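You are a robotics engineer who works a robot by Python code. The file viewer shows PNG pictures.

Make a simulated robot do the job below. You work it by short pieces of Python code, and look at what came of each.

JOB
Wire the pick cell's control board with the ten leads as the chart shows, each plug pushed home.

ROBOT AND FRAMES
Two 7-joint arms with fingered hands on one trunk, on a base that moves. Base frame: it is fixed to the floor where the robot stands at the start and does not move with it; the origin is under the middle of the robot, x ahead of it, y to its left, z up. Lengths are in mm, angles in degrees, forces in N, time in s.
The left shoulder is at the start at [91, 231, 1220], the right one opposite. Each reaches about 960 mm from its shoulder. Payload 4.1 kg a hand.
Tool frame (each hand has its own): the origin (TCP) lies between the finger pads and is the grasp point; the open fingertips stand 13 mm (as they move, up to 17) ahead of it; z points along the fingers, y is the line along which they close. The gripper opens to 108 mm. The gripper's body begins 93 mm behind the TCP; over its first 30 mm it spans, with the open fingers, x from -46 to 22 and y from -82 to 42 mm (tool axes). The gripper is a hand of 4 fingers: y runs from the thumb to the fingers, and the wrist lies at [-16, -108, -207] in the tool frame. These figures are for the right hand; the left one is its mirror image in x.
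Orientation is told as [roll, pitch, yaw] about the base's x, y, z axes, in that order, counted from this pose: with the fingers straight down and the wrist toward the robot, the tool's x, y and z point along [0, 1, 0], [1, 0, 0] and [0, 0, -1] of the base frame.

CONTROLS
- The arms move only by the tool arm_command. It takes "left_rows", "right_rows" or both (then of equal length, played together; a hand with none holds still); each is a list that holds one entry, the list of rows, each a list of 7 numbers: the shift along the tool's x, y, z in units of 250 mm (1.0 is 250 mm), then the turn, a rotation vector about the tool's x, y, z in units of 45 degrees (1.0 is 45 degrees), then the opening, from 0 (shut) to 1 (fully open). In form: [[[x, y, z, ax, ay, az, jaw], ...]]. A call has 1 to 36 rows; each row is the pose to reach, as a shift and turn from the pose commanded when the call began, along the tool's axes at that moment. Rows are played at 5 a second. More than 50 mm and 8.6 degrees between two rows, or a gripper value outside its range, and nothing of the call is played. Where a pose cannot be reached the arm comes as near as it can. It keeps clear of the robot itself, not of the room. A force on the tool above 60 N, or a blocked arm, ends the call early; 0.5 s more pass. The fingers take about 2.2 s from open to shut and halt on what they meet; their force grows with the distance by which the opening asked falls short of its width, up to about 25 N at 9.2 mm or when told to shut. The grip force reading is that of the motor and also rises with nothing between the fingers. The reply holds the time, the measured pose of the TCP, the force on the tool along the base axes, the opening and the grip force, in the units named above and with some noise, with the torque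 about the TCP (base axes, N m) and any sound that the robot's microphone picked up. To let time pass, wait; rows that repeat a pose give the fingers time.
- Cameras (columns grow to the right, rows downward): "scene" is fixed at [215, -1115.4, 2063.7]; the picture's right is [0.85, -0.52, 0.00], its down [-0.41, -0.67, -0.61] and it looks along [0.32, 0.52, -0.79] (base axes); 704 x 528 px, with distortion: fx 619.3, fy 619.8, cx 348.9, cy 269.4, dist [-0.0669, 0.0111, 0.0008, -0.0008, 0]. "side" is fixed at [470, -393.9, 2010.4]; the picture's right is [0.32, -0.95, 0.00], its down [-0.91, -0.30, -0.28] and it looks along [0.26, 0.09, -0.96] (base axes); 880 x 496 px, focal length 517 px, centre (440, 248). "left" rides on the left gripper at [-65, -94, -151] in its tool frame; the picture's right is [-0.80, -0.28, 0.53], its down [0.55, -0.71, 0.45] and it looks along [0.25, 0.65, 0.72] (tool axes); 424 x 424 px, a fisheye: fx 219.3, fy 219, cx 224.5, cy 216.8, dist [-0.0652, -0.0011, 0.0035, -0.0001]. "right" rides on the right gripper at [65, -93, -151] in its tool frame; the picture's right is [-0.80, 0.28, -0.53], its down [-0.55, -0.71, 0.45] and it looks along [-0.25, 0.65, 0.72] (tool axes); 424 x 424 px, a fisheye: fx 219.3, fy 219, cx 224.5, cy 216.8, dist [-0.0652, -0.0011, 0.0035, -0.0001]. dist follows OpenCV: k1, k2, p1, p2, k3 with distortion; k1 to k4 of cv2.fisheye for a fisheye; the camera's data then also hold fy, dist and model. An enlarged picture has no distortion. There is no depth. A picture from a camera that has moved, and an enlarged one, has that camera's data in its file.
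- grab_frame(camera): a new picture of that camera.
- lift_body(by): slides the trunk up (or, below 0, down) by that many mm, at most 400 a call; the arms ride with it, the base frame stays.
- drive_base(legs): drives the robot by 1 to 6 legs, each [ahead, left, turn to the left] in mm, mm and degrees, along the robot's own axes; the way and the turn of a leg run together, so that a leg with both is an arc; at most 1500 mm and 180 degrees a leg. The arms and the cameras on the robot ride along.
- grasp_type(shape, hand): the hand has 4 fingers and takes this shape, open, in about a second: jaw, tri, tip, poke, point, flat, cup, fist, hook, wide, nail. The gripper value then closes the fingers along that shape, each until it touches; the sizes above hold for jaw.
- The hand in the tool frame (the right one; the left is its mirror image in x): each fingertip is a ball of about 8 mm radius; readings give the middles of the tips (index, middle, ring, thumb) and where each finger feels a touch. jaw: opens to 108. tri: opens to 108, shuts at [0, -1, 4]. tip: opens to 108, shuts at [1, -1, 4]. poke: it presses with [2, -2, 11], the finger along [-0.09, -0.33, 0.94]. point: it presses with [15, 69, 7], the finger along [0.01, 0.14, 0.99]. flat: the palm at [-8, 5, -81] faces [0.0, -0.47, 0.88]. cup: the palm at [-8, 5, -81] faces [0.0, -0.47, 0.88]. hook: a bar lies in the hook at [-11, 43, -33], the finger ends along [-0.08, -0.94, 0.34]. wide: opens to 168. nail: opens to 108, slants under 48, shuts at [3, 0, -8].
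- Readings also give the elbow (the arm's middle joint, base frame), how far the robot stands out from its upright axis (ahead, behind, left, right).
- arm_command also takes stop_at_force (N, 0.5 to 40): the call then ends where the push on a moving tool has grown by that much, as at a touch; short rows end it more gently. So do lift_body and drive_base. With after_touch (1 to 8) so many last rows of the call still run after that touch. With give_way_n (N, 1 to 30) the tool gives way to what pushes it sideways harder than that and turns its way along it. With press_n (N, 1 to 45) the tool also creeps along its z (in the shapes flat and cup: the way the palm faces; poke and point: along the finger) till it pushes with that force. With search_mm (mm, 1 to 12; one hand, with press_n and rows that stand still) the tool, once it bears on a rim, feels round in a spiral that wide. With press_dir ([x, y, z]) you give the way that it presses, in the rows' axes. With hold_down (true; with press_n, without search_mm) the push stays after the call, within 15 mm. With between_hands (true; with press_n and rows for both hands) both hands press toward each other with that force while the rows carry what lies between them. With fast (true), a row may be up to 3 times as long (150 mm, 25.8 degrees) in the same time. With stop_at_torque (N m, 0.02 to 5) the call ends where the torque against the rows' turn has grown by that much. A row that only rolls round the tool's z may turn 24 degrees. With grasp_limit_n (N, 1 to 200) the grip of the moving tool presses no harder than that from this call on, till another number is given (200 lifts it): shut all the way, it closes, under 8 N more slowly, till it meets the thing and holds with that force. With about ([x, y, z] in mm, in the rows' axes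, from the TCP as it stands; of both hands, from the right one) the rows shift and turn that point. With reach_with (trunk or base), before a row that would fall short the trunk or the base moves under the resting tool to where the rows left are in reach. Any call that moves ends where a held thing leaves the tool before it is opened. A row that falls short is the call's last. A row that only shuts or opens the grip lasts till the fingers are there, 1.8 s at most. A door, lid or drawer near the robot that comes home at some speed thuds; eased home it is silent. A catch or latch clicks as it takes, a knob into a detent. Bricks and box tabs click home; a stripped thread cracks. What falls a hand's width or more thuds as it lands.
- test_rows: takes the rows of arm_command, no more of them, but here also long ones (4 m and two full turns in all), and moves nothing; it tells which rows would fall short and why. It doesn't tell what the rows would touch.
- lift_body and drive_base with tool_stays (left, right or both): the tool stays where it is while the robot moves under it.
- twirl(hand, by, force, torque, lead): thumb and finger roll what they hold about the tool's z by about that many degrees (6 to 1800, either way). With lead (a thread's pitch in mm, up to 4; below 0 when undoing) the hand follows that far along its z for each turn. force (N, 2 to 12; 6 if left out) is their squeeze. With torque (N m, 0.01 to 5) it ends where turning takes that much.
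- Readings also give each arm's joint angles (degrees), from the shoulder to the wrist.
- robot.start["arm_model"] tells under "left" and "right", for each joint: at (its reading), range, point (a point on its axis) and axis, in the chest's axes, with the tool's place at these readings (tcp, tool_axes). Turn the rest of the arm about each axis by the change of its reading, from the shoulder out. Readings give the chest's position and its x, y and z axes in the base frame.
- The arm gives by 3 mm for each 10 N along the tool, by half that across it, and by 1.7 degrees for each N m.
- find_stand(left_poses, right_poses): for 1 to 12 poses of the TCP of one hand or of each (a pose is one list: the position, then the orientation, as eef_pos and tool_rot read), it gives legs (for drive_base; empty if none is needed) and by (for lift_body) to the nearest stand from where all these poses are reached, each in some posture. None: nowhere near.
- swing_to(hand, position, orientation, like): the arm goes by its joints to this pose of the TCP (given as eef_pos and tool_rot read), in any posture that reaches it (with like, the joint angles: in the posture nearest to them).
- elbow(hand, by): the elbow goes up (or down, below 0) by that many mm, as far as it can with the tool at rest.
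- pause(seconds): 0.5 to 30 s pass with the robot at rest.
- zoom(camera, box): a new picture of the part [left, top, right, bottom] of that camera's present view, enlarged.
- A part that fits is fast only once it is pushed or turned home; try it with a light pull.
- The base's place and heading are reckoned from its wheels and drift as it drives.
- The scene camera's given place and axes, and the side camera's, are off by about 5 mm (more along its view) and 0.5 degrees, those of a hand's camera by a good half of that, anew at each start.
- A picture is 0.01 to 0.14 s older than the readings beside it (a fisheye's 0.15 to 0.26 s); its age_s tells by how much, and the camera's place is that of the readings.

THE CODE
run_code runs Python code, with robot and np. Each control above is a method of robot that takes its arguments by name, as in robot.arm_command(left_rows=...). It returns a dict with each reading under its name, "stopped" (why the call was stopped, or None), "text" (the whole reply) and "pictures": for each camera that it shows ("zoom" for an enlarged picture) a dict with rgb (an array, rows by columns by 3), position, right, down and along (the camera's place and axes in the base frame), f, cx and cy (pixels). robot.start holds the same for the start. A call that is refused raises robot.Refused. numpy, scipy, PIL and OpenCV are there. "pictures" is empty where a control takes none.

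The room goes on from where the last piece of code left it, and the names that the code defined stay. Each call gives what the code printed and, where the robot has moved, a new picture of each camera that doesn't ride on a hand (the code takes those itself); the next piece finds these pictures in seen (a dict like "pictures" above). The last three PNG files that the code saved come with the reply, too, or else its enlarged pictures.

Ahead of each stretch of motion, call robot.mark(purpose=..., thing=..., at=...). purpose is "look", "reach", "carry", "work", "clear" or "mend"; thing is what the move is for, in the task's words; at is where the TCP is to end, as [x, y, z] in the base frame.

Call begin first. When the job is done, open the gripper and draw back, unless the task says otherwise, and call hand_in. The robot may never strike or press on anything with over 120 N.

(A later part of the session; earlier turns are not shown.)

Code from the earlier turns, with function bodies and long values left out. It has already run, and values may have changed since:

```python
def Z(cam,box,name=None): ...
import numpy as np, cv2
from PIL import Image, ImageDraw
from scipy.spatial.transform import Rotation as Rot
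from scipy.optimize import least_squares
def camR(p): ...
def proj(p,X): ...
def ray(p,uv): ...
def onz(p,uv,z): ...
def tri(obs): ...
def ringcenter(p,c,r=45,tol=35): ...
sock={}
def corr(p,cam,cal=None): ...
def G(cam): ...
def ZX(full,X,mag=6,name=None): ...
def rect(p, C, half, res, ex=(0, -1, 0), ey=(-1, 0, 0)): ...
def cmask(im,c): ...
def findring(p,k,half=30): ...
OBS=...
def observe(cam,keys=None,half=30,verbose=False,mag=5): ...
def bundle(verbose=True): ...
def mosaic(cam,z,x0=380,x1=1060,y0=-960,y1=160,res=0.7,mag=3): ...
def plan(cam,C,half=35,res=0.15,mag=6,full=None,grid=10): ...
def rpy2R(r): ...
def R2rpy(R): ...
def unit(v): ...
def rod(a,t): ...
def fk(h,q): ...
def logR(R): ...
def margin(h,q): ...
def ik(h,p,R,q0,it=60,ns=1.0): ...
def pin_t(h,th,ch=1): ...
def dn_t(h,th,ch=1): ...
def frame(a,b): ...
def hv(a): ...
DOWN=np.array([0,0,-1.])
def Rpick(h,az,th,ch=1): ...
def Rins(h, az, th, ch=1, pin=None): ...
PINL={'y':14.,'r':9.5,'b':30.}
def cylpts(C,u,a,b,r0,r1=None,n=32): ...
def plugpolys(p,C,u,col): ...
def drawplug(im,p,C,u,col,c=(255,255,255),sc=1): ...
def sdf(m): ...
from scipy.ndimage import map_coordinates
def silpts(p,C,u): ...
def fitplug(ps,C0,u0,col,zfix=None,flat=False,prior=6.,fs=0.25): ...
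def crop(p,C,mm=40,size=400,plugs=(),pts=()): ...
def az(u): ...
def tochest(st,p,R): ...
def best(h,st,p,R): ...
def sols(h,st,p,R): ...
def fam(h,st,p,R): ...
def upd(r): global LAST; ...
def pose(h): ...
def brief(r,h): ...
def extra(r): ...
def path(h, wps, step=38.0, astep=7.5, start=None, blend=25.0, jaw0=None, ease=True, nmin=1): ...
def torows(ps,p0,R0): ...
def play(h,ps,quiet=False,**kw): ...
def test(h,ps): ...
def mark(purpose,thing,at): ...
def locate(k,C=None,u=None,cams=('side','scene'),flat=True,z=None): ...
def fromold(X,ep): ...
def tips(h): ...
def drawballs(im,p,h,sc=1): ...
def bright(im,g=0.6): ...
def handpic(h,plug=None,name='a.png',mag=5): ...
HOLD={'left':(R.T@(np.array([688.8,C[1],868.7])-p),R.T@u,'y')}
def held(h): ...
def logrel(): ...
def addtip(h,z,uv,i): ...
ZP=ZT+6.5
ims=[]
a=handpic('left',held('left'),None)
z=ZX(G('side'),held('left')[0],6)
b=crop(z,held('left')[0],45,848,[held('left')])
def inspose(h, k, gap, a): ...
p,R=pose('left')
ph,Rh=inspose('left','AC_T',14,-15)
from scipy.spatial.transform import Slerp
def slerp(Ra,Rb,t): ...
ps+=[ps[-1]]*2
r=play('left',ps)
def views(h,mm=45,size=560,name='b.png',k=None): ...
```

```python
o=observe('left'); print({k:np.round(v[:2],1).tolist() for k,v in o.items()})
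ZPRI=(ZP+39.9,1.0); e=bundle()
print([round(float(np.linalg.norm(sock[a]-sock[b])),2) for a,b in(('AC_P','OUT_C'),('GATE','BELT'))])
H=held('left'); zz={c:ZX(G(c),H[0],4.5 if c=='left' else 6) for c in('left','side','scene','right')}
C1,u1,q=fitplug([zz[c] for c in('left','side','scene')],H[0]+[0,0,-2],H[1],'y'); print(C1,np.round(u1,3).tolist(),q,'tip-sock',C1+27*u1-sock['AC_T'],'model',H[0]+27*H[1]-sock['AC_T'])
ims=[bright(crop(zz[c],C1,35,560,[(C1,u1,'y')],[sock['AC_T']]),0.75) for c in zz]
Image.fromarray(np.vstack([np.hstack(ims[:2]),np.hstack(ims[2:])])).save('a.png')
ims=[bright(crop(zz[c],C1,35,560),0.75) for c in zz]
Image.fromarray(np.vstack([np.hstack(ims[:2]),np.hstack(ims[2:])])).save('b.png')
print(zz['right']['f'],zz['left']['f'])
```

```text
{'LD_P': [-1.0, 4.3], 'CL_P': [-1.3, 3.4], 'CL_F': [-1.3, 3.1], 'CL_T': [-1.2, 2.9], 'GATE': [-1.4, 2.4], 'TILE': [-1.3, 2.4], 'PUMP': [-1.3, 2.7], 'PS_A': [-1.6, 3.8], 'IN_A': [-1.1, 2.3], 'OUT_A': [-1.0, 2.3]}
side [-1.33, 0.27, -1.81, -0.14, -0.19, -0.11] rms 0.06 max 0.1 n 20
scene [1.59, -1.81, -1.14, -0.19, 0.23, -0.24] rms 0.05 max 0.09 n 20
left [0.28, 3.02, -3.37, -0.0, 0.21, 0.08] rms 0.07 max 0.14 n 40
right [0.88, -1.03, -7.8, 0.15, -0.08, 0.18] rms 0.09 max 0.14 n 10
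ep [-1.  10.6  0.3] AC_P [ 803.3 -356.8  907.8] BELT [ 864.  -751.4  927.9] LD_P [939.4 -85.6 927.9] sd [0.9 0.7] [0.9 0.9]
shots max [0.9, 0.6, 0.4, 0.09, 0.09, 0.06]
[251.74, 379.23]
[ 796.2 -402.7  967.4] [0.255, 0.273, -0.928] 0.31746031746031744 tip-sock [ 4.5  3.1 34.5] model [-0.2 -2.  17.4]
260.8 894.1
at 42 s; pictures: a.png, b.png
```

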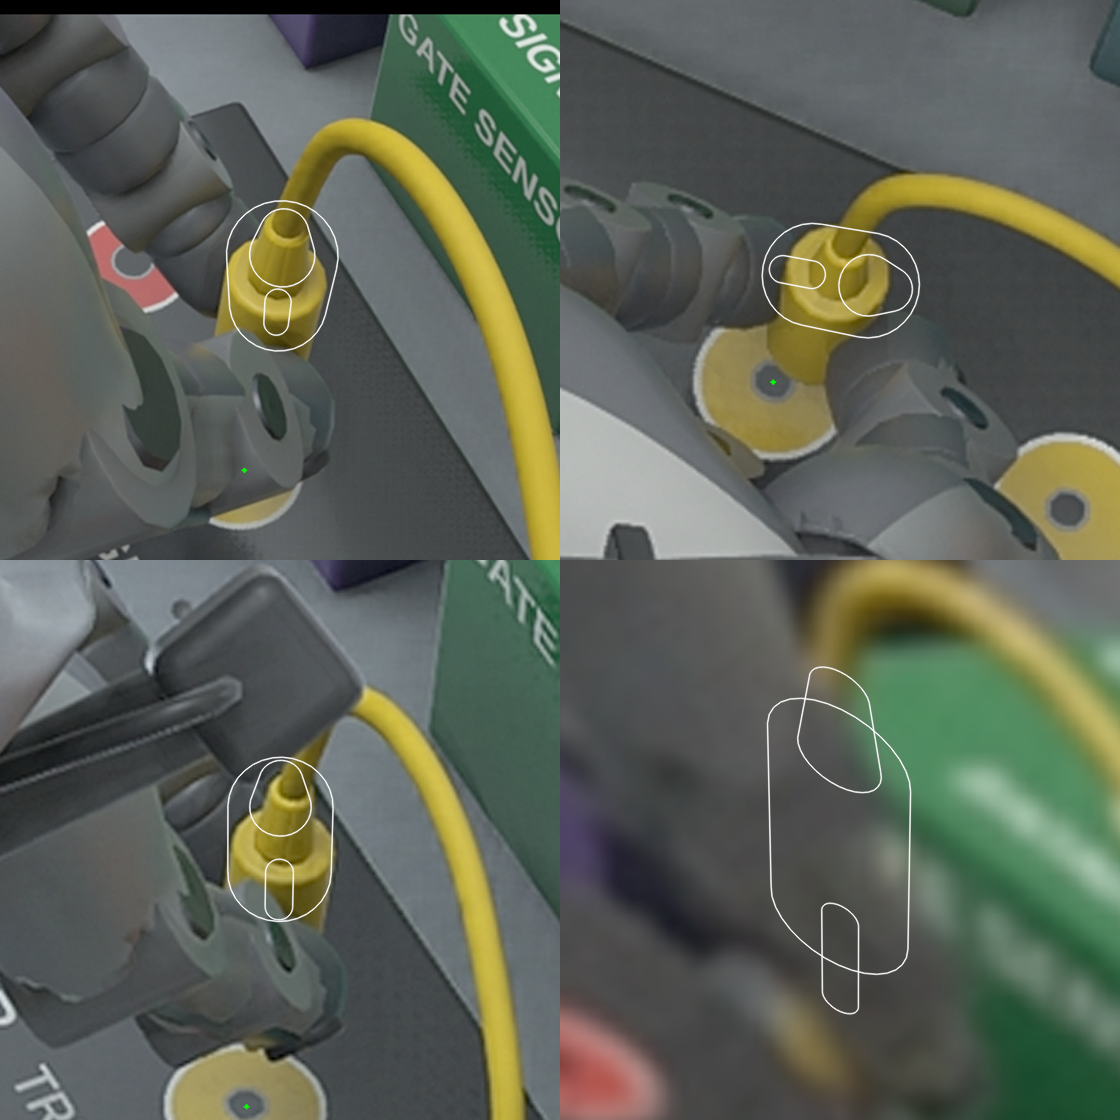

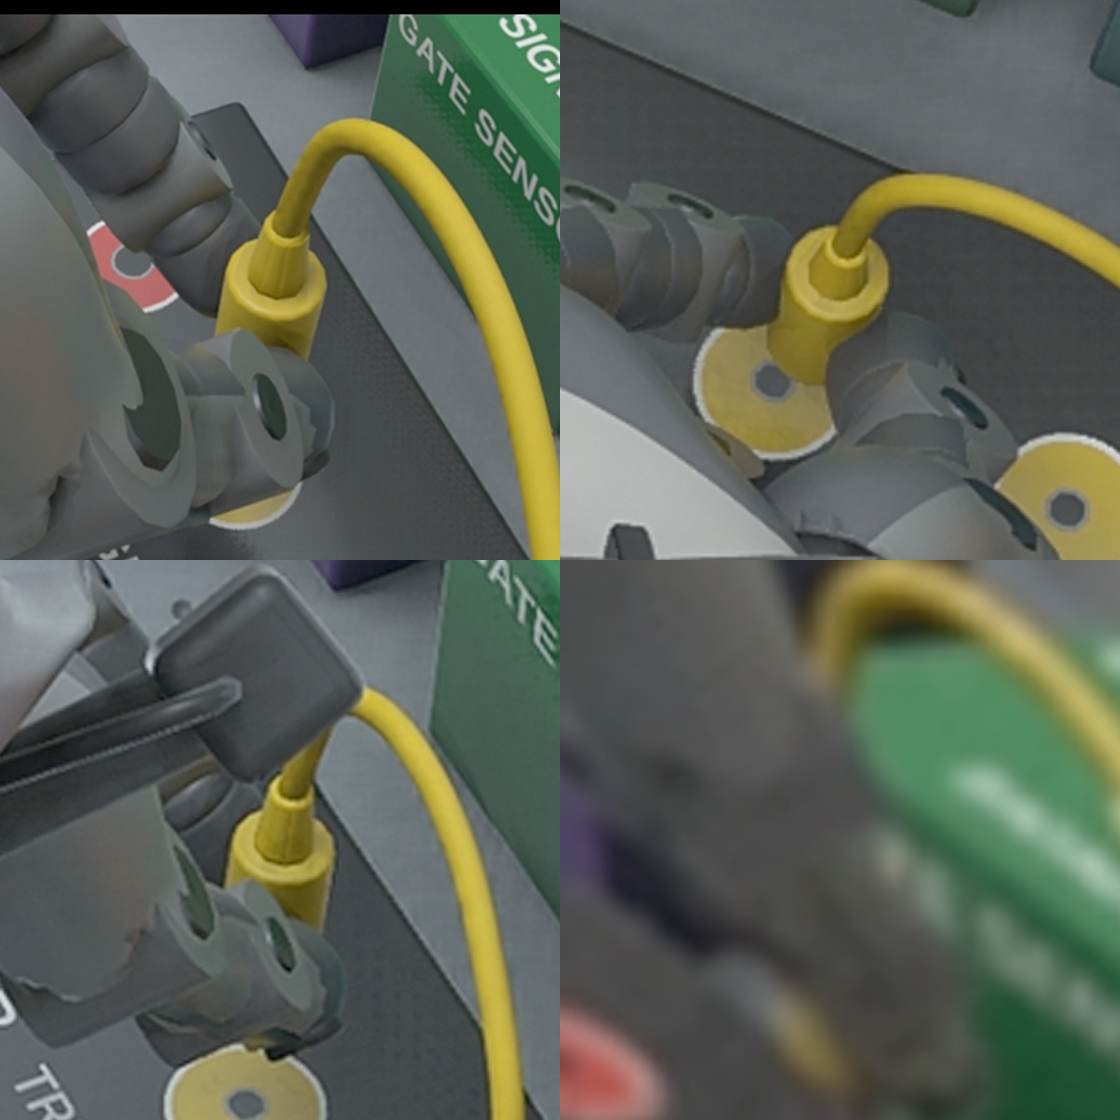

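```python
lib7 = r'''
def plugness(rgb,col):
    f=rgb.astype(np.float32); R,Gc,B=f[...,0],f[...,1],f[...,2]; s=R+Gc+B+25
    v={'y':(np.minimum(R,Gc*1.15)-B)/s,'r':(R-np.maximum(Gc,B))/s,'b':(B-np.maximum(R,0.9*Gc)*1.0)/s}[col]
    if col=='y': v=v-np.clip(R-1.45*Gc,0,None)/s*2
    return cv2.GaussianBlur(np.clip(v,0,None),(0,0),0.7)
RB=6.4
def contour(p,C,u):
    v=unit(C-p['position']); n=unit(np.cross(u,v)); w=np.cross(n,u); w=w*np.sign(w@v); P=[];N=[]
    for sg in(1,-1):
        for s in np.linspace(-11.5,12,14): P.append((s,RB,sg*np.pi/2)); N.append(0)
        for s in np.linspace(-22.3,-14.5,6): P.append((s,3.7+(s+13)*0.11,sg*np.pi/2)); N.append(0)
    sg=np.sign(u@v) or 1
    for t in np.radians(np.linspace(-72,72,11)):
        P.append((sg*12.8,RB-0.15,np.pi+t)); N.append(1); P.append((-sg*12.8,RB-0.15,t)); N.append(1)
    P=np.array(P); N=np.array(N); rad=np.cos(P[:,2:3])*w+np.sin(P[:,2:3])*n
    X=C+P[:,:1]*u+P[:,1:2]*rad; tan=np.where(N[:,None]==0,u,np.cross(u,rad))
    a=proj(p,X); t2=proj(p,X+tan*0.1)-a; nn=np.c_[-t2[:,1],t2[:,0]]; nn/=np.linalg.norm(nn,axis=1)[:,None]+1e-12
    o=a-proj(p,C+np.where(N[:,None]==0,P[:,:1],0*P[:,:1])*u); nn*=np.sign((o*nn).sum(1))[:,None]
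    return X,a,nn,P[:,0]
def hidden(p,X,occl):
    m=np.zeros(len(X),bool); o=p['position']; d=X-o; L=np.linalg.norm(d,axis=1); d=d/L[:,None]
    for S,r in occl:
        t=d@(S-o); m|=(np.linalg.norm(o+d*t[:,None]-S,axis=1)<r)&(t<L+2)
    return m
def handocc(h,C):
    p,R=pose(h); oc=[]
    for t in np.linspace(0,1,5):
        oc.append((C+R@np.array([0,-13.5-17*t,-1-32*t]),8.8+3*t)); oc.append((C+R@np.array([0,13-0+18*t,-0-30*t]),8.3+2*t))
    return oc
def edgefit(ps,C0,u0,col,occl=None,sp=(3,3,3),sa=4.,Rp=np.eye(3),ranges=(3.5,2.5,1.6,1.0,0.8,0.8),zfix=None,flat=False,start=None,off=0.):
    # off: each view after the first may shift sideways by about that much
    C0=np.array(C0,float); u0=unit(u0); F=frame(u0,[0,0,1.] if abs(u0[2])<0.9 else [1.,0,0]); x=np.zeros(5)
    if start is not None: x[:3]=start-C0
    PN=[plugness(p['rgb'],col) for p in ps]
    def up(x): return C0+x[:3],unit(u0+F[:,1]*x[3]/57.3+F[:,2]*x[4]/57.3)
    for rg in ranges:
        C,u=up(x); A=[];b=[];used=[]
        for p,pn in zip(ps,PN):
            X,a,nn,s=contour(p,C,u); ok=~hidden(p,X,occl(C) if occl else [])
            sc=np.linalg.norm(proj(p,X+p['right']*0.1)-a,axis=1).mean()/0.1  # px per mm
            ts=np.arange(-rg-0.8,rg+0.81,0.1); tt=np.c_[-nn[:,1],nn[:,0]]; prof=0
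            def samp(o):
                q=a[:,None]+nn[:,None]*ts[None,:,None]*sc+tt[:,None]*o*sc-0.5; return map_coordinates(pn,[q[...,1],q[...,0]],order=1,mode='nearest')
            pa,pb,pc=samp(-0.7),samp(0),samp(0.7); prof=(pa+pb+pc)/3
            g=prof[:,:-10]-prof[:,10:]; tg=ts[5:-5]; lev=np.percentile(prof[:,:len(ts)//2].max(1),75); U=[]
            for i in np.where(ok)[0]:
                j=np.argmax(g[i]*np.exp(-0.5*(tg/(rg*1.0))**2))
                lo=max(j-4,0); j=lo+np.argmax(g[i,lo:j+5])
                if j<2 or j>len(tg)-3 or g[i,j]<0.3*lev or prof[i,j]<0.55*lev: continue
                def cen(pr):
                    d=np.clip(pr[i,max(j-1,0):j+11][:-1]-pr[i,max(j-1,0):j+11][1:],0,None)**2; t=ts[max(j-1,0):j+11]; return ((t[:-1]+0.05)*d).sum()/(d.sum()+1e-12)
                e=cen(prof)
                if abs(cen(pa)-cen(pc))>0.55: continue
                J=(proj(p,X[i]+np.eye(3)*0.1)-a[i])@nn[i]/0.1/sc
                A.append(np.r_[J,J@F[:,1]*s[i]/57.3,J@F[:,2]*s[i]/57.3]); b.append(e); U.append(a[i]+nn[i]*e*sc)
            used.append(np.array(U).reshape(-1,2))
        A=np.array(A).reshape(-1,5); b=np.array(b); Pm=np.zeros((5,5)); Pm[:3,:3]=np.diag(1/np.array(sp,float))@Rp.T; Pm[3,3]=Pm[4,4]=1/sa
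        Ap=[Pm]; bp=[-Pm@x]
        if zfix is not None: Ap.append(np.array([[0,0,10.,0,0]])); bp.append(np.array([(zfix-C[2])*10]))
        if flat: Ap.append(np.array([[0,0,0,F[2,1],F[2,2]]])*5); bp.append(np.array([-u[2]*57.3*5]))
        d=np.zeros(5); sg=max(0.2,rg*0.25)
        for it in range(12):
            r=b-A@d; w=1/np.sqrt(1+(r/(sg*(3 if it<2 else 1)))**2)/0.35
            M=np.vstack([A*w[:,None]]+Ap); d=np.linalg.lstsq(M,np.concatenate([b*w]+bp),rcond=None)[0]
        x=x+d
    C,u=up(x); cov=np.linalg.inv(M.T@M); T=np.c_[np.eye(3),F[:,1]*(13+PINL[col])/57.3,F[:,2]*(13+PINL[col])/57.3]
    return C,u,dict(n=[len(a) for a in used],rms=round(float(np.sqrt(np.median(r**2))) if len(r) else 9,2),tipsd=np.round(np.sqrt(np.diag(T@cov@T.T)),2).tolist()),used
def cropu(p,C,mm,size,plugs,pts,U):
    im=crop(p,C,mm,size,plugs,pts); uv=proj(p,C)[0]; k=size/(2*mm/(((C-p['position'])@p['along'])/p['f']))
    for a in U: b=(a-uv)*k+size/2; cv2.circle(im,(int(b[0]),int(b[1])),2,(255,0,255),-1)
    return im
def shotfix(h,keys=None,verbose=True):
    # where the hand camera really stands against the sockets: returns (Rc,tc) with X_true = Rc (X - tcp) + tcp + tc
    n0=len(OBS); o=observe(h,keys,half=20); ob=OBS[n0:]; p,R=pose(h)
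    if not ob: print('no sockets seen'); return np.eye(3),np.zeros(3),p
    cam=corr(ob[0]['raw'],h); D=np.array([a['dc'] for a in ob])@camR(cam); S=np.array([sock[a['k']] for a in ob])
    def res(x):
        Rc=Rot.from_rotvec(np.radians(x[3:])).as_matrix(); o=Rc@(cam['position']-p)+p+x[:3]
        return np.r_[np.cross(S-o,D@Rc.T).ravel()/0.15,x[:3]/1.5,x[3:]/0.25]
    r=least_squares(res,np.zeros(6),loss='soft_l1',f_scale=2)
    if verbose: print('shot',len(ob),'shift',np.round(r.x[:3],1),'rot',np.round(r.x[3:],2).tolist(),'res',round(float(np.abs(r.fun[:-6]).max()*0.15),2))
    return Rot.from_rotvec(np.radians(r.x[3:])).as_matrix(),r.x[:3],p
def applyfix(z,fx):
    Rc,t,p=fx; q=dict(z); q['position']=Rc@(z['position']-p)+p+t
    for k in('right','down','along'): q[k]=Rc@z[k]
    return q
def measure(h,k,cams=('side','scene'),name='a.png',sp=(2,1.5,2),sa=4.,store=True,fix=True,ranges=(3.5,2.5,1.6,1.0,0.8,0.8)):
    global FIX
    fx=shotfix(h) if fix else (np.eye(3),np.zeros(3),pose(h)[0]); FIX=fx; Rc,t,p=fx; R=Rc@pose(h)[1]; c,ut,col=HOLD[h]; C0=p+t+R@c; u0=R@ut
    ps=[applyfix(ZX(G(h),C0,5),fx)]+[ZX(G(c),C0,6) for c in cams]
    C,u,info,U=edgefit(ps,C0,u0,col,lambda C:handocc(h,C-R@ut*0.),sp=sp,sa=sa,Rp=R,ranges=ranges)
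    tip=C+u*(13+PINL[col]); ct=R.T@(C-p-t); u2=R.T@u
    print('plug in tool',ct,'theta',round(np.degrees(np.arctan2(abs(u2[0]),u2[2])),1),'side',round(np.degrees(np.arcsin(u2[1])),1),info)
    if k: print('tip - socket',tip-sock[k],'lean xy deg',np.degrees(u[:2]))
    if store: HOLD[h]=(ct,u2,col)
    ims=[bright(cropu(z,C+u*5,36,500,[(C,u,col)],[sock[k]] if k else [],a),0.75) for z,a in zip(ps,U)]
    if name: Image.fromarray(np.hstack(ims)).save(name)
    return C,u
'''
open('/workdir/lib7.py','w').write(lib7); exec(lib7)
HOLD['left']=(np.array([-1.0,-3,6.]),pin_t('left',37),'y')
Cm,um=measure('left','AC_T',store=False)
z=ZX(G('right'),Cm+um*20,20); print(z['f']); Image.fromarray(bright(np.hstack([crop(z,Cm+um*20,25,500),crop(z,Cm+um*20,25,500,[(Cm,um,'y')],[sock['AC_T']])]))).save('b.png')
```

```text
shot 10 shift [ 0.5 -1.  -0.5] rot [-0.12, -0.11, -0.06] res 0.07
plug in tool [-0.7 -3.6  2.3] theta 39.8 side -1.9 {'n': [30, 28, 24], 'rms': 0.13, 'tipsd': [0.39, 0.41, 0.35]}
tip - socket [-3.3 -4.2 18.3] lean xy deg [-3.1 -1.1]
1463.2
at 42 s; pictures: a.png, b.png
```

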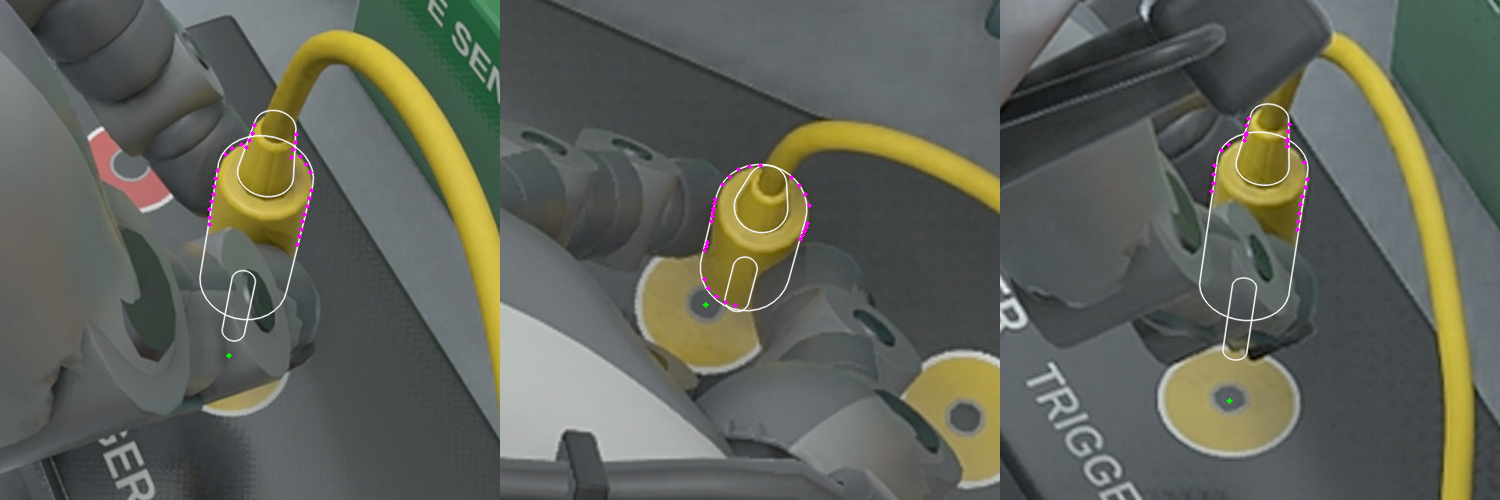

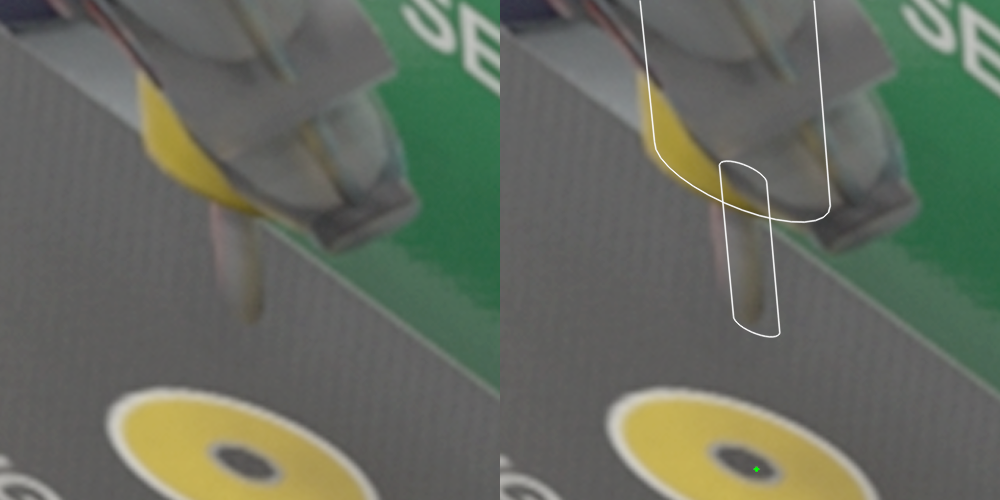

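```python
def aligned(h,k,gap,fx=None):
    Rc,t,_=fx or FIX; p,R=pose(h); c,ut,col=HOLD[h]; Rt=Rc@R; u=Rt@ut
    ax=np.cross(u,DOWN); Rn=Rot.from_rotvec(ax/max(np.linalg.norm(ax),1e-9)*np.arcsin(np.linalg.norm(ax))).as_matrix()@Rt
    pn=sock[k]+[0,0,13+PINL[col]+gap]-Rn@c
    return pn-t,Rc.T@Rn
Cm,um=measure('left','AC_T',name=None)
pa,Ra=aligned('left','AC_T',3.5)
ps=path('left',[(pa,Ra,0)],step=6,astep=2); ps+=[ps[-1]]*2
r=play('left',ps); print('miss',pose('left')[0]-pa)
Cm,um=measure('left','AC_T',ranges=(2,1.4,1,.8,.8),sp=(1,1,1),sa=2)
def watch(c,Cm,um,col,k,name='b.png'):
    z=ZX(G(c),Cm+um*22,20); Image.fromarray(bright(np.hstack([crop(z,Cm+um*22,22,500),crop(z,Cm+um*22,22,500,[(Cm,um,col)],[sock[k]])]))).save(name)
watch('right',Cm,um,'y','AC_T')
```

```text
shot 10 shift [ 0.5 -1.  -0.5] rot [-0.12, -0.11, -0.06] res 0.07
plug in tool [-0.7 -3.6  2.3] theta 40.0 side -2.2 {'n': [30, 27, 25], 'rms': 0.13, 'tipsd': [0.43, 0.41, 0.33]}
tip - socket [-3.5 -4.3 18.3] lean xy deg [-3.4 -1.3]
left t 44.3 pos [797.2, -392.9, 939.4] rot [-39.8, -2.2, 75.1] F [-0.2, -0.6, 0.0] T [-0.02, 0.0, 0.01] open 5.5 grip 7.5 q [88, 30, -89, 84, -135, 98, -12]  
  > left_mean force: [-0.1, 0.19, -0.49]
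  > left_touch: [[-1.9, 2.9, 5.5], -, -, [-1.6, -8.8, 4.0]]
  > right_mean force: [0.03, -0.01, -0.12]
  > left joints allow a turn about the tool's z of: [80.0, -250.0]
miss [ 0.1  0.6 -0.8]
shot 10 shift [-0.9  0.  -0.3] rot [-0.01, 0.06, 0.02] res 0.05
plug in tool [-2.7 -4.6  3.4] theta 40.8 side -3.0 {'n': [31, 25, 20], 'rms': 0.11, 'tipsd': [0.31, 0.33, 0.32]}
tip - socket [ 0.  -0.2  3.2] lean xy deg [-1.2 -0.5]
at 44 s; pictures: scene, side, a.png, b.png
```

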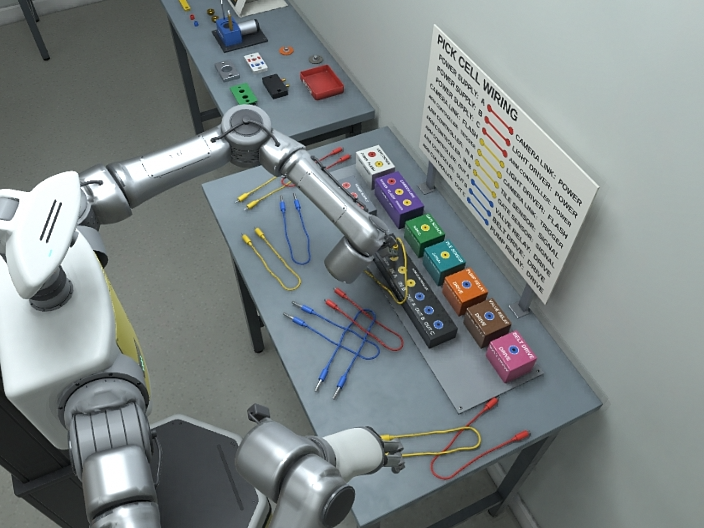

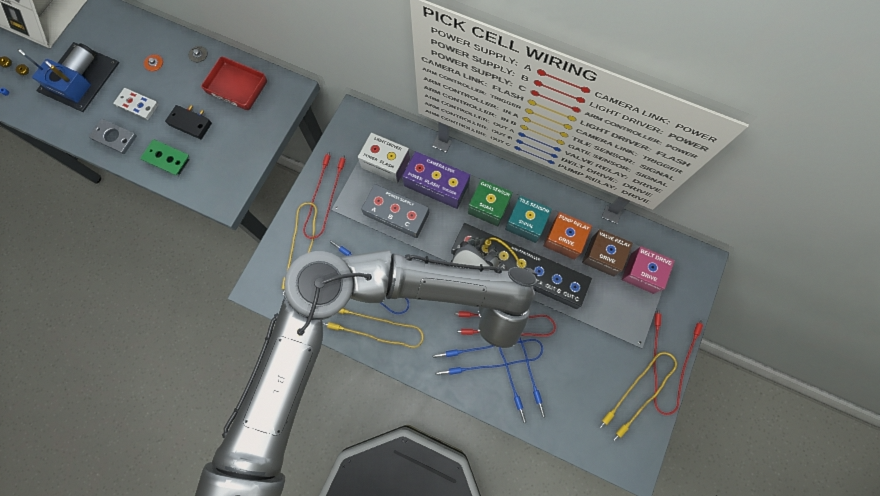

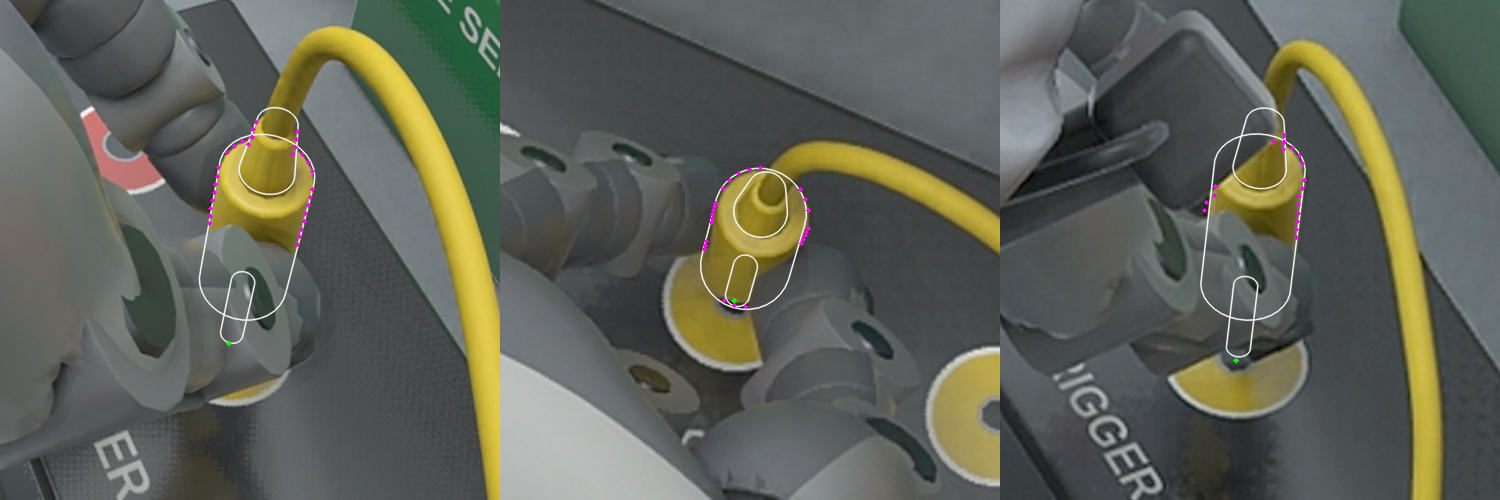

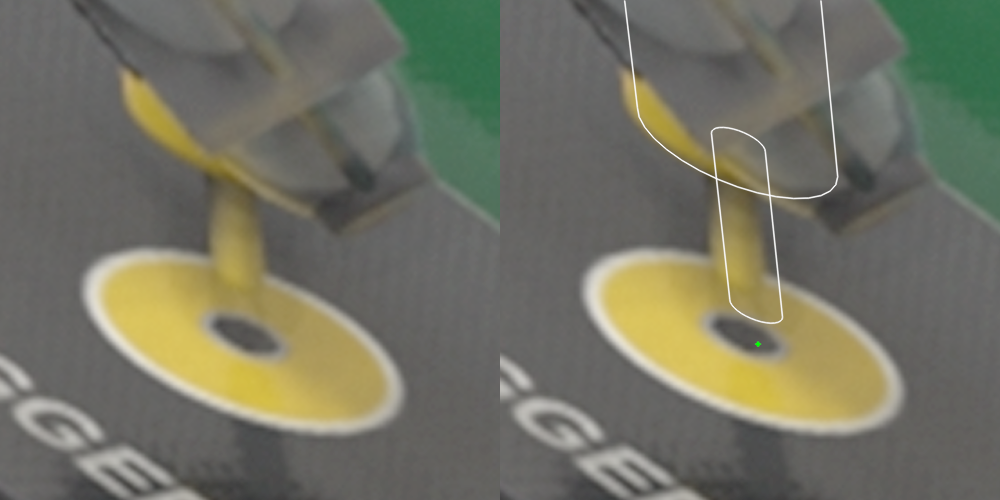

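```python
p,R=pose('left'); p_h=p.copy()
mark('work','yellow lead plug into ARM CONTROLLER: TRIGGER',p+[0,0,-17])
r=play('left',[(p+[0,0,-d],R,0) for d in np.arange(1.5,18.1,1.5)],stop_at_force=5)
print('sunk',p_h-pose('left')[0],r['left_fingertips'])
Cm,um=measure('left','AC_T',ranges=(2,1.4,1,.8,.8),sp=(1.5,1,1.5),sa=2,store=False)
watch('right',Cm,um,'y','AC_T')
```

```text
left t 47.0 pos [797.0, -393.6, 927.0] rot [-39.7, -2.1, 74.9] F [-2.5, -1.6, 1.2] T [-0.06, 0.05, 0.01] open 4.2 grip 16.1 q [88, 30, -89, 83, -136, 97, -11] STOP stopped in row 11 (left hand): the force on the tool changed by as much as was asked; the commanded pose now lies on the row's line, as far along as the tool got
  > left_touch: [[-3.9, 4.7, 5.1], -, -, [-1.5, -9.2, 5.2]]
  > left joints allow a turn about the tool's z of: [80.0, -250.0]
  > stopped in row 11 (left hand): the force on the tool changed by as much as was asked; the commanded pose now lies on the row's line, as far along as the tool got
sunk [ 0.2  0.7 12.4] [[-3.0, 8.3, 4.8], [9.2, -3.1, -64.1], [26.9, -4.1, -71.5], [0.1, -14.5, 3.1]]
shot 10 shift [-1.  -0.5  0.5] rot [-0.0, -0.02, -0.05] res 0.1
plug in tool [-3.3 -3.9  3.2] theta 43.0 side -4.0 {'n': [29, 22, 18], 'rms': 0.14, 'tipsd': [0.67, 0.53, 0.37]}
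tip - socket [-1.  -1.  -7.7] lean xy deg [-3.6 -1. ]
at 47 s; pictures: scene, side, a.png, b.png
```

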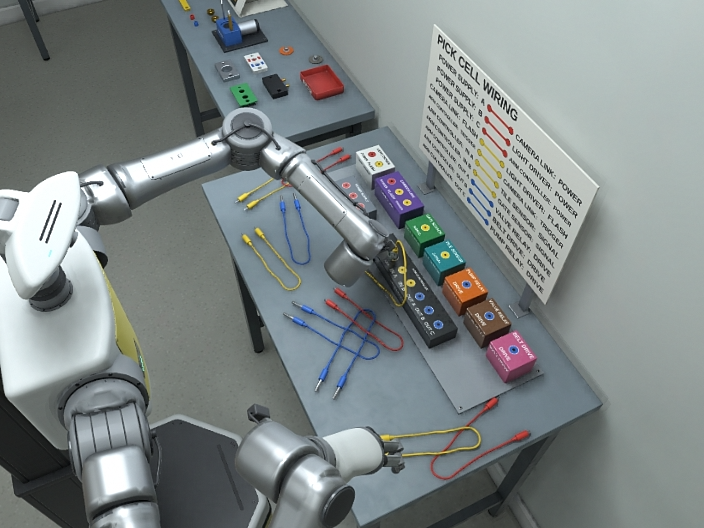

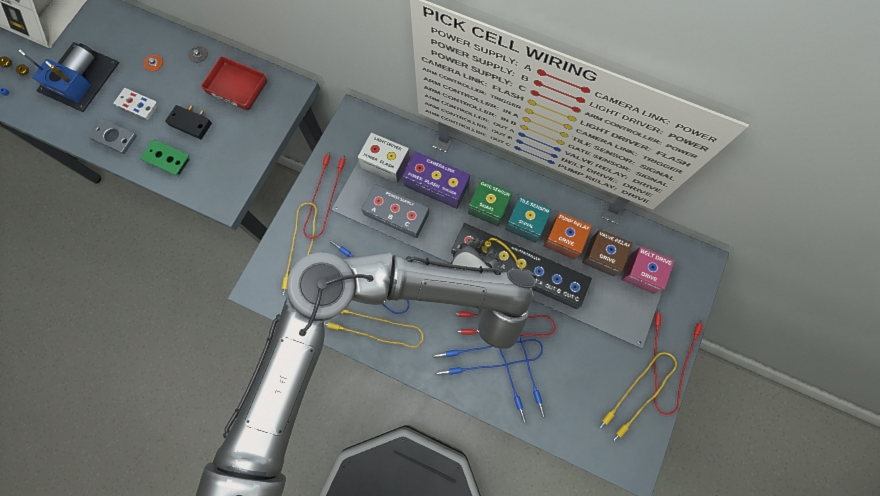

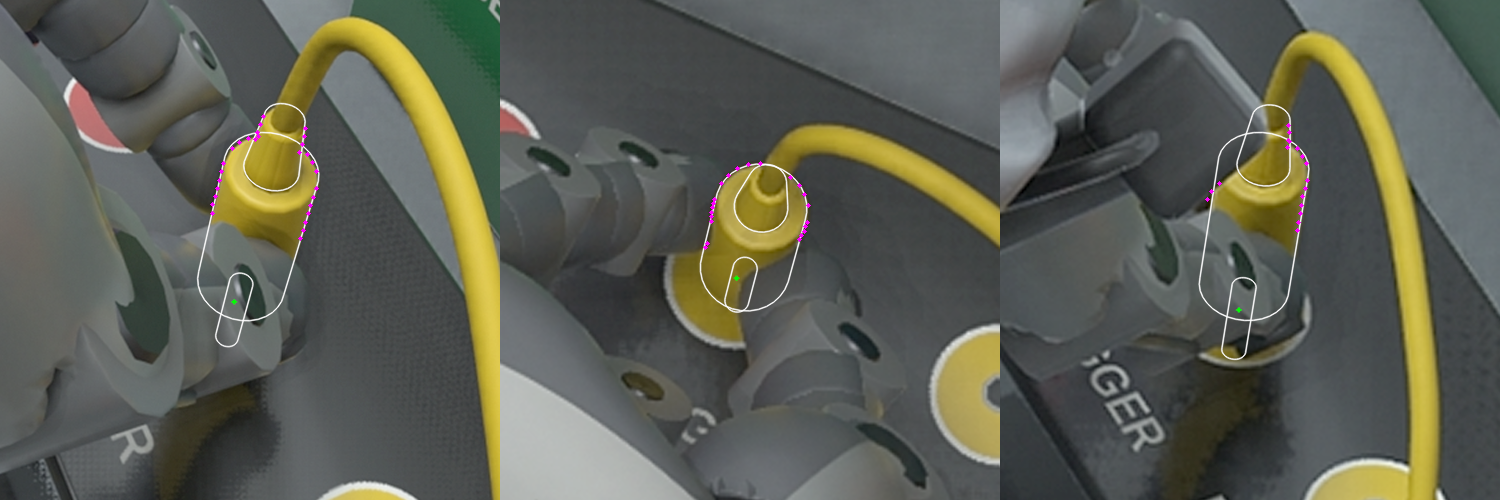

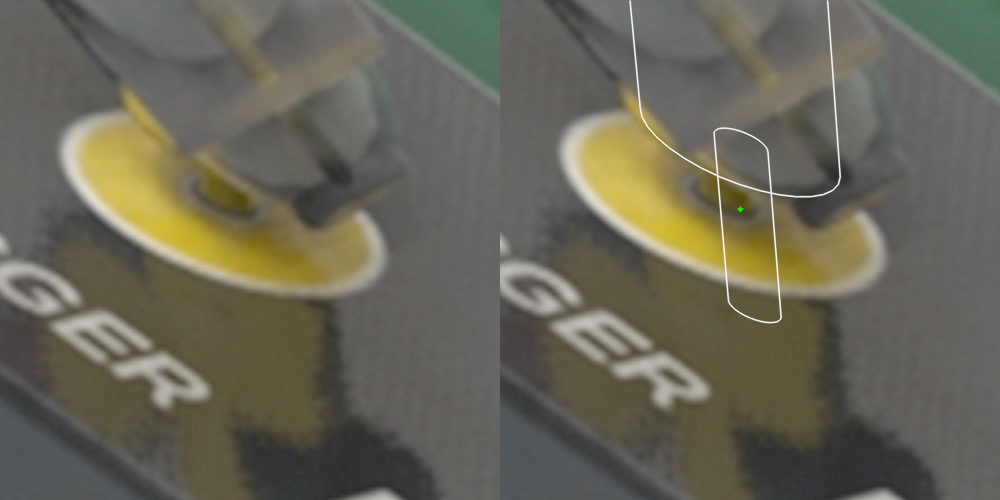

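```python
p,R=pose('left')
r=play('left',[(p+[-0.8,-0.3,0],R,0)]*8,press_n=12,press_dir=[float(a) for a in R.T@DOWN],grasp_limit_n=22)
print('sunk',p_h-pose('left')[0],r['left_fingertips'])
Cm,um=measure('left','AC_T',ranges=(3,2,1.4,1,.8,.8),sp=(2,1,2),sa=3,store=False)
watch('right',Cm,um,'y','AC_T')
```

```text
left t 49.1 pos [796.0, -392.4, 925.2] rot [-40.2, -2.1, 75.0] F [-2.2, -0.7, 11.1] T [-0.08, -0.06, -0.02] open 3.2 grip 22.0 q [87, 30, -89, 83, -136, 97, -11]  
  > left_mean force: [-1.82, -0.55, 9.83]
  > left_touch: [[-2.4, 4.7, 6.1], -, -, [-2.1, -8.5, 5.0]]
  > right_mean force: [0.13, -0.07, 0.02]
  > left joints allow a turn about the tool's z of: [80.0, -250.0]
sunk [ 1.2 -0.5 14.2] [[-2.7, 8.3, 4.9], [9.2, -3.1, -64.1], [26.9, -4.1, -71.5], [-0.1, -12.9, 2.6]]
shot 11 shift [-0.7  1.4  0.7] rot [0.08, -0.05, 0.08] res 0.16
plug in tool [-3.8 -6.4  4. ] theta 43.4 side -7.5 {'n': [30, 26, 19], 'rms': 0.12, 'tipsd': [0.71, 0.55, 0.33]}
tip - socket [-1.8 -2.1 -9.6] lean xy deg [-4.4 -4.3]
at 49 s; pictures: scene, side, a.png, b.png
```

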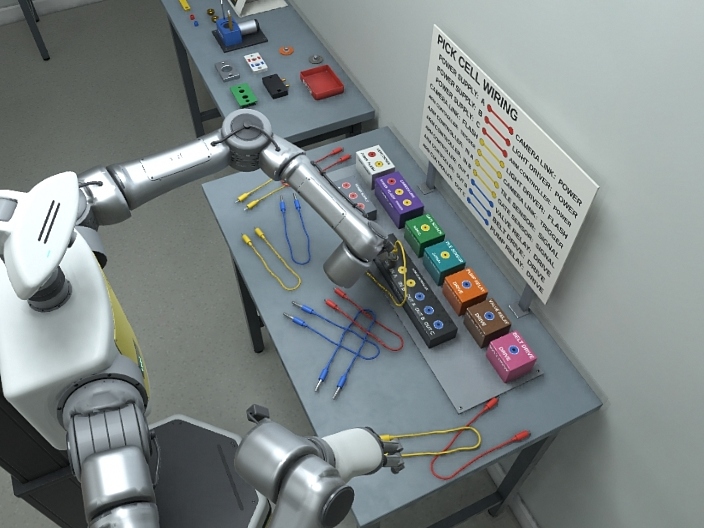

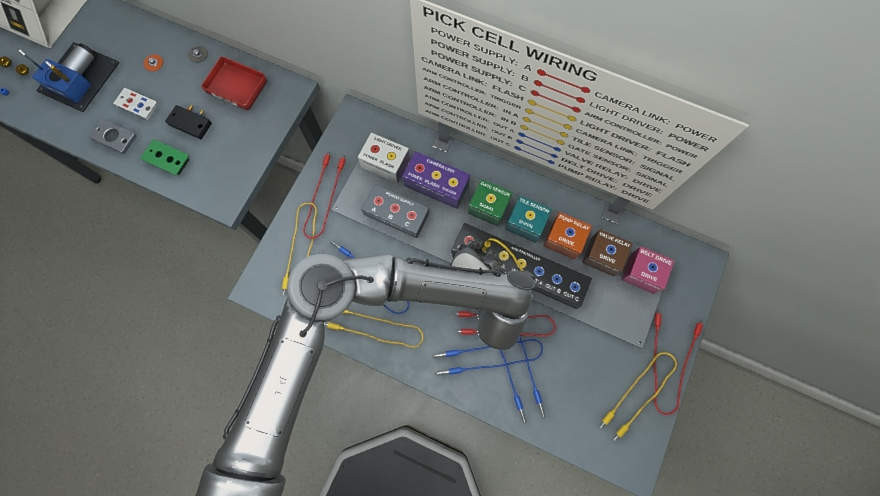

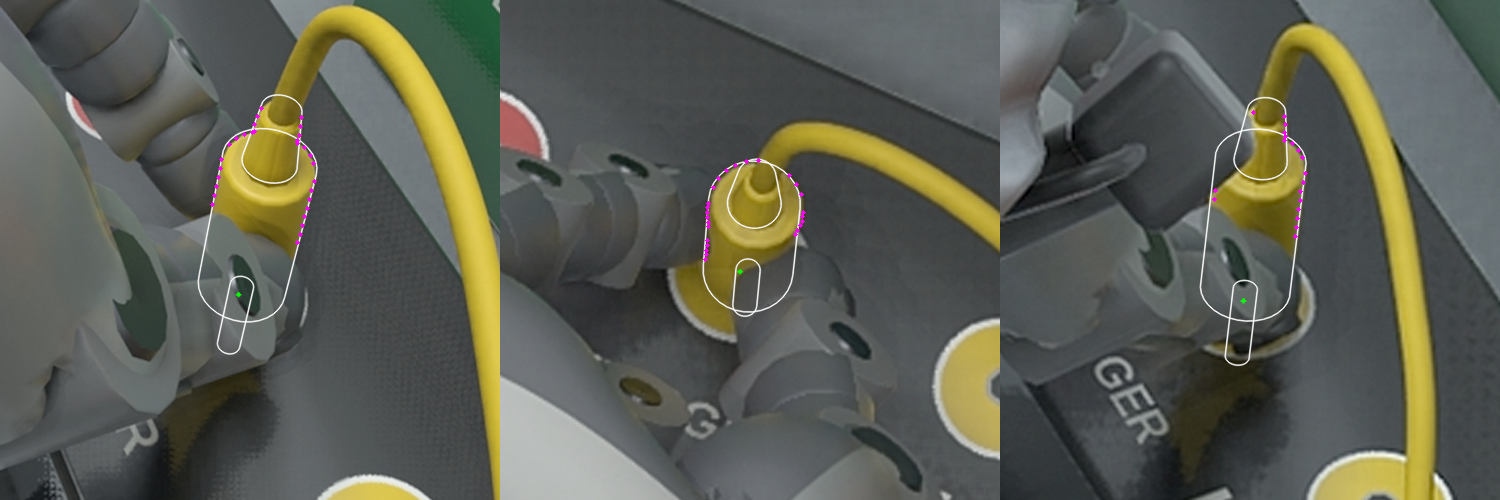

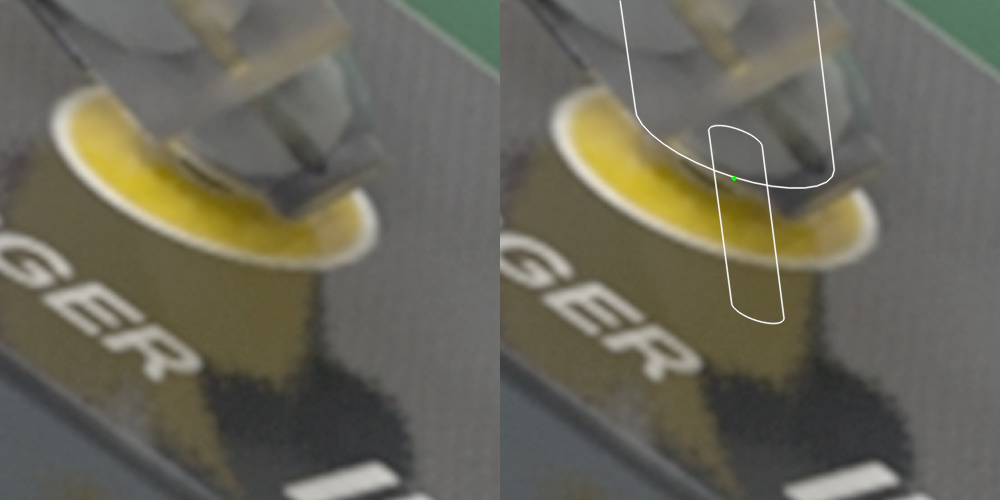

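```python
p,R=pose('left')
r=play('left',[(p+[-1.5,-1.0,0],R,0)]*8,press_n=18,press_dir=[float(a) for a in R.T@DOWN],grasp_limit_n=25)
print('sunk',p_h-pose('left')[0],r['left_fingertips'])
Cm,um=measure('left','AC_T',ranges=(3,2,1.4,1,.8,.8),sp=(2,1,2),sa=3,store=False)
watch('right',Cm,um,'y','AC_T')
```

```text
left t 51.2 pos [793.7, -392.0, 919.0] rot [-40.5, -2.5, 75.2] F [-3.7, 1.7, 17.6] T [-0.07, -0.1, 0.02] open 3.1 grip 24.7 q [87, 29, -90, 82, -137, 97, -10]  
  > left_mean force: [-1.89, 1.5, 13.99]
  > left_touch: [[-3.4, 3.6, 6.8], -, -, [-2.4, -7.5, 3.3]]
  > right_mean force: [-0.06, 0.01, -0.13]
  > left joints allow a turn about the tool's z of: [80.0, -260.0]
  > heard: snap
sunk [ 3.5 -0.9 20.4] [[-2.0, 7.0, 4.7], [9.2, -3.1, -64.1], [26.9, -4.1, -71.5], [-0.1, -12.0, 3.1]]
shot 11 shift [-0.5 -0.2  1.1] rot [0.03, -0.19, 0.07] res 0.24
plug in tool [-5.6 -5.4  3.3] theta 43.2 side -8.2 {'n': [29, 28, 21], 'rms': 0.11, 'tipsd': [0.64, 0.43, 0.32]}
tip - socket [ -2.4  -2.9 -13.7] lean xy deg [-3.8 -4.8]
at 51 s; pictures: scene, side, a.png, b.png
```

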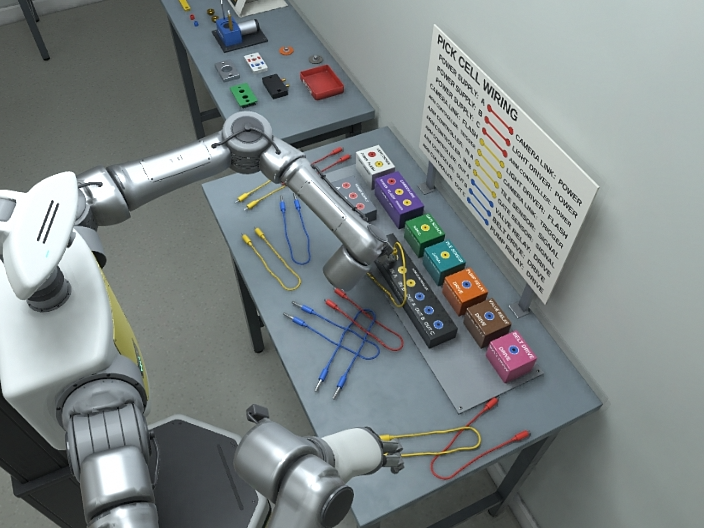

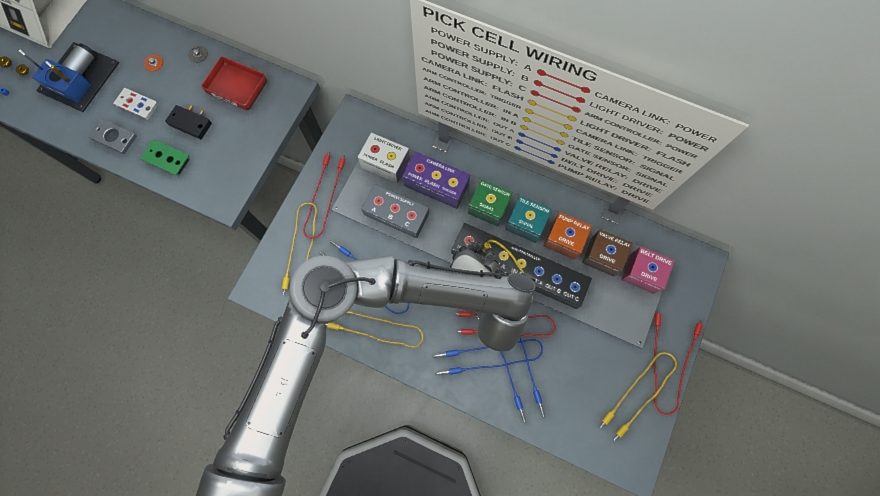

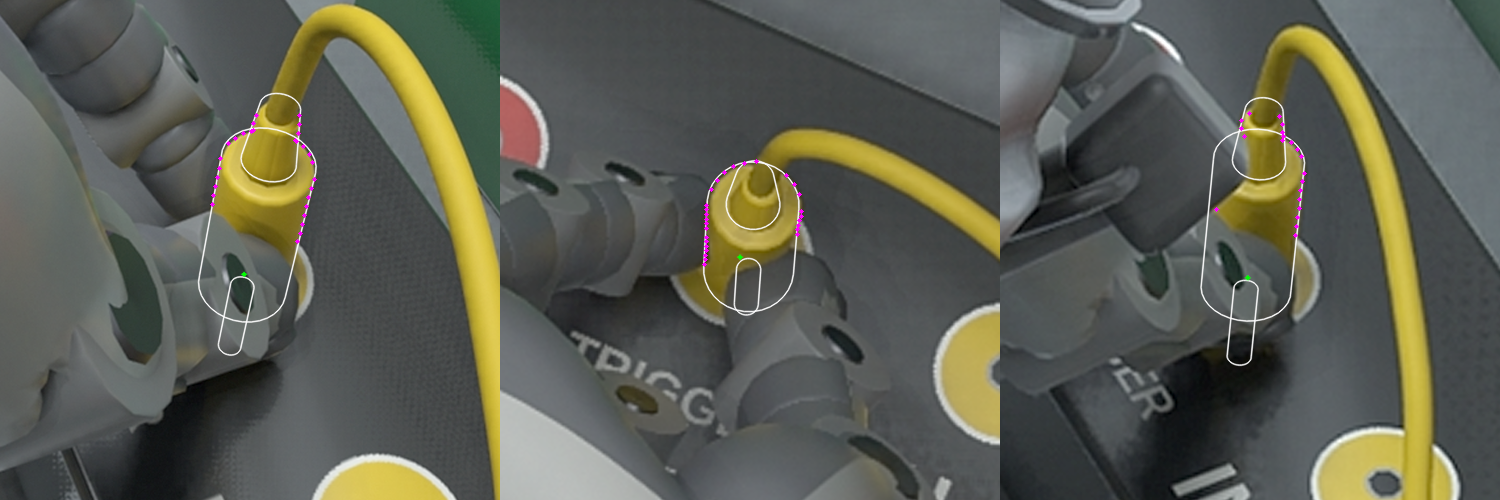

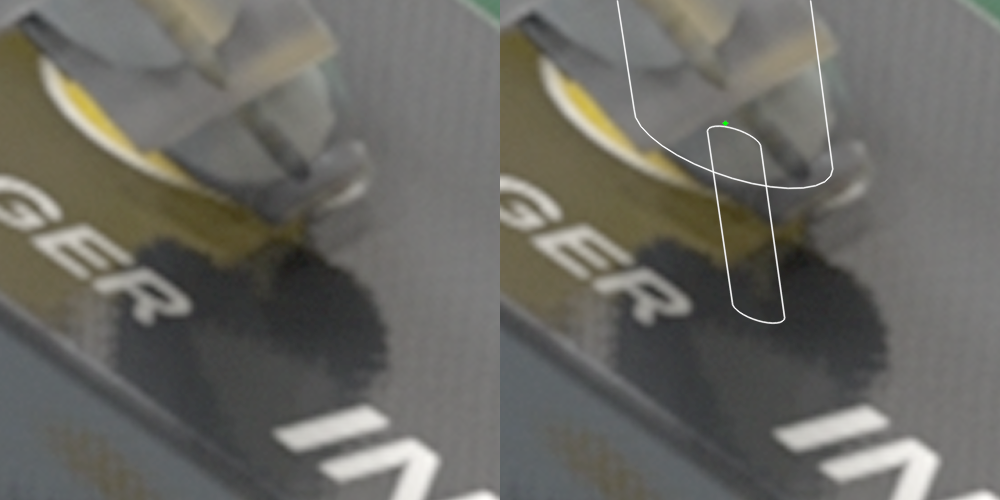

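```python
ims=[]
for c,m in(('left',4),('right',12),('scene',6),('side',6)):
    f=G(c); z=ZX(f,[690,-240,ZP],m); im,_=rect(z,[690,-240,ZP],90,0.4); ims.append(im)
Image.fromarray(np.vstack([np.hstack(ims[:2]),np.hstack(ims[2:])])).save('a.png')
```

```text
at 51 s; pictures: a.png
```

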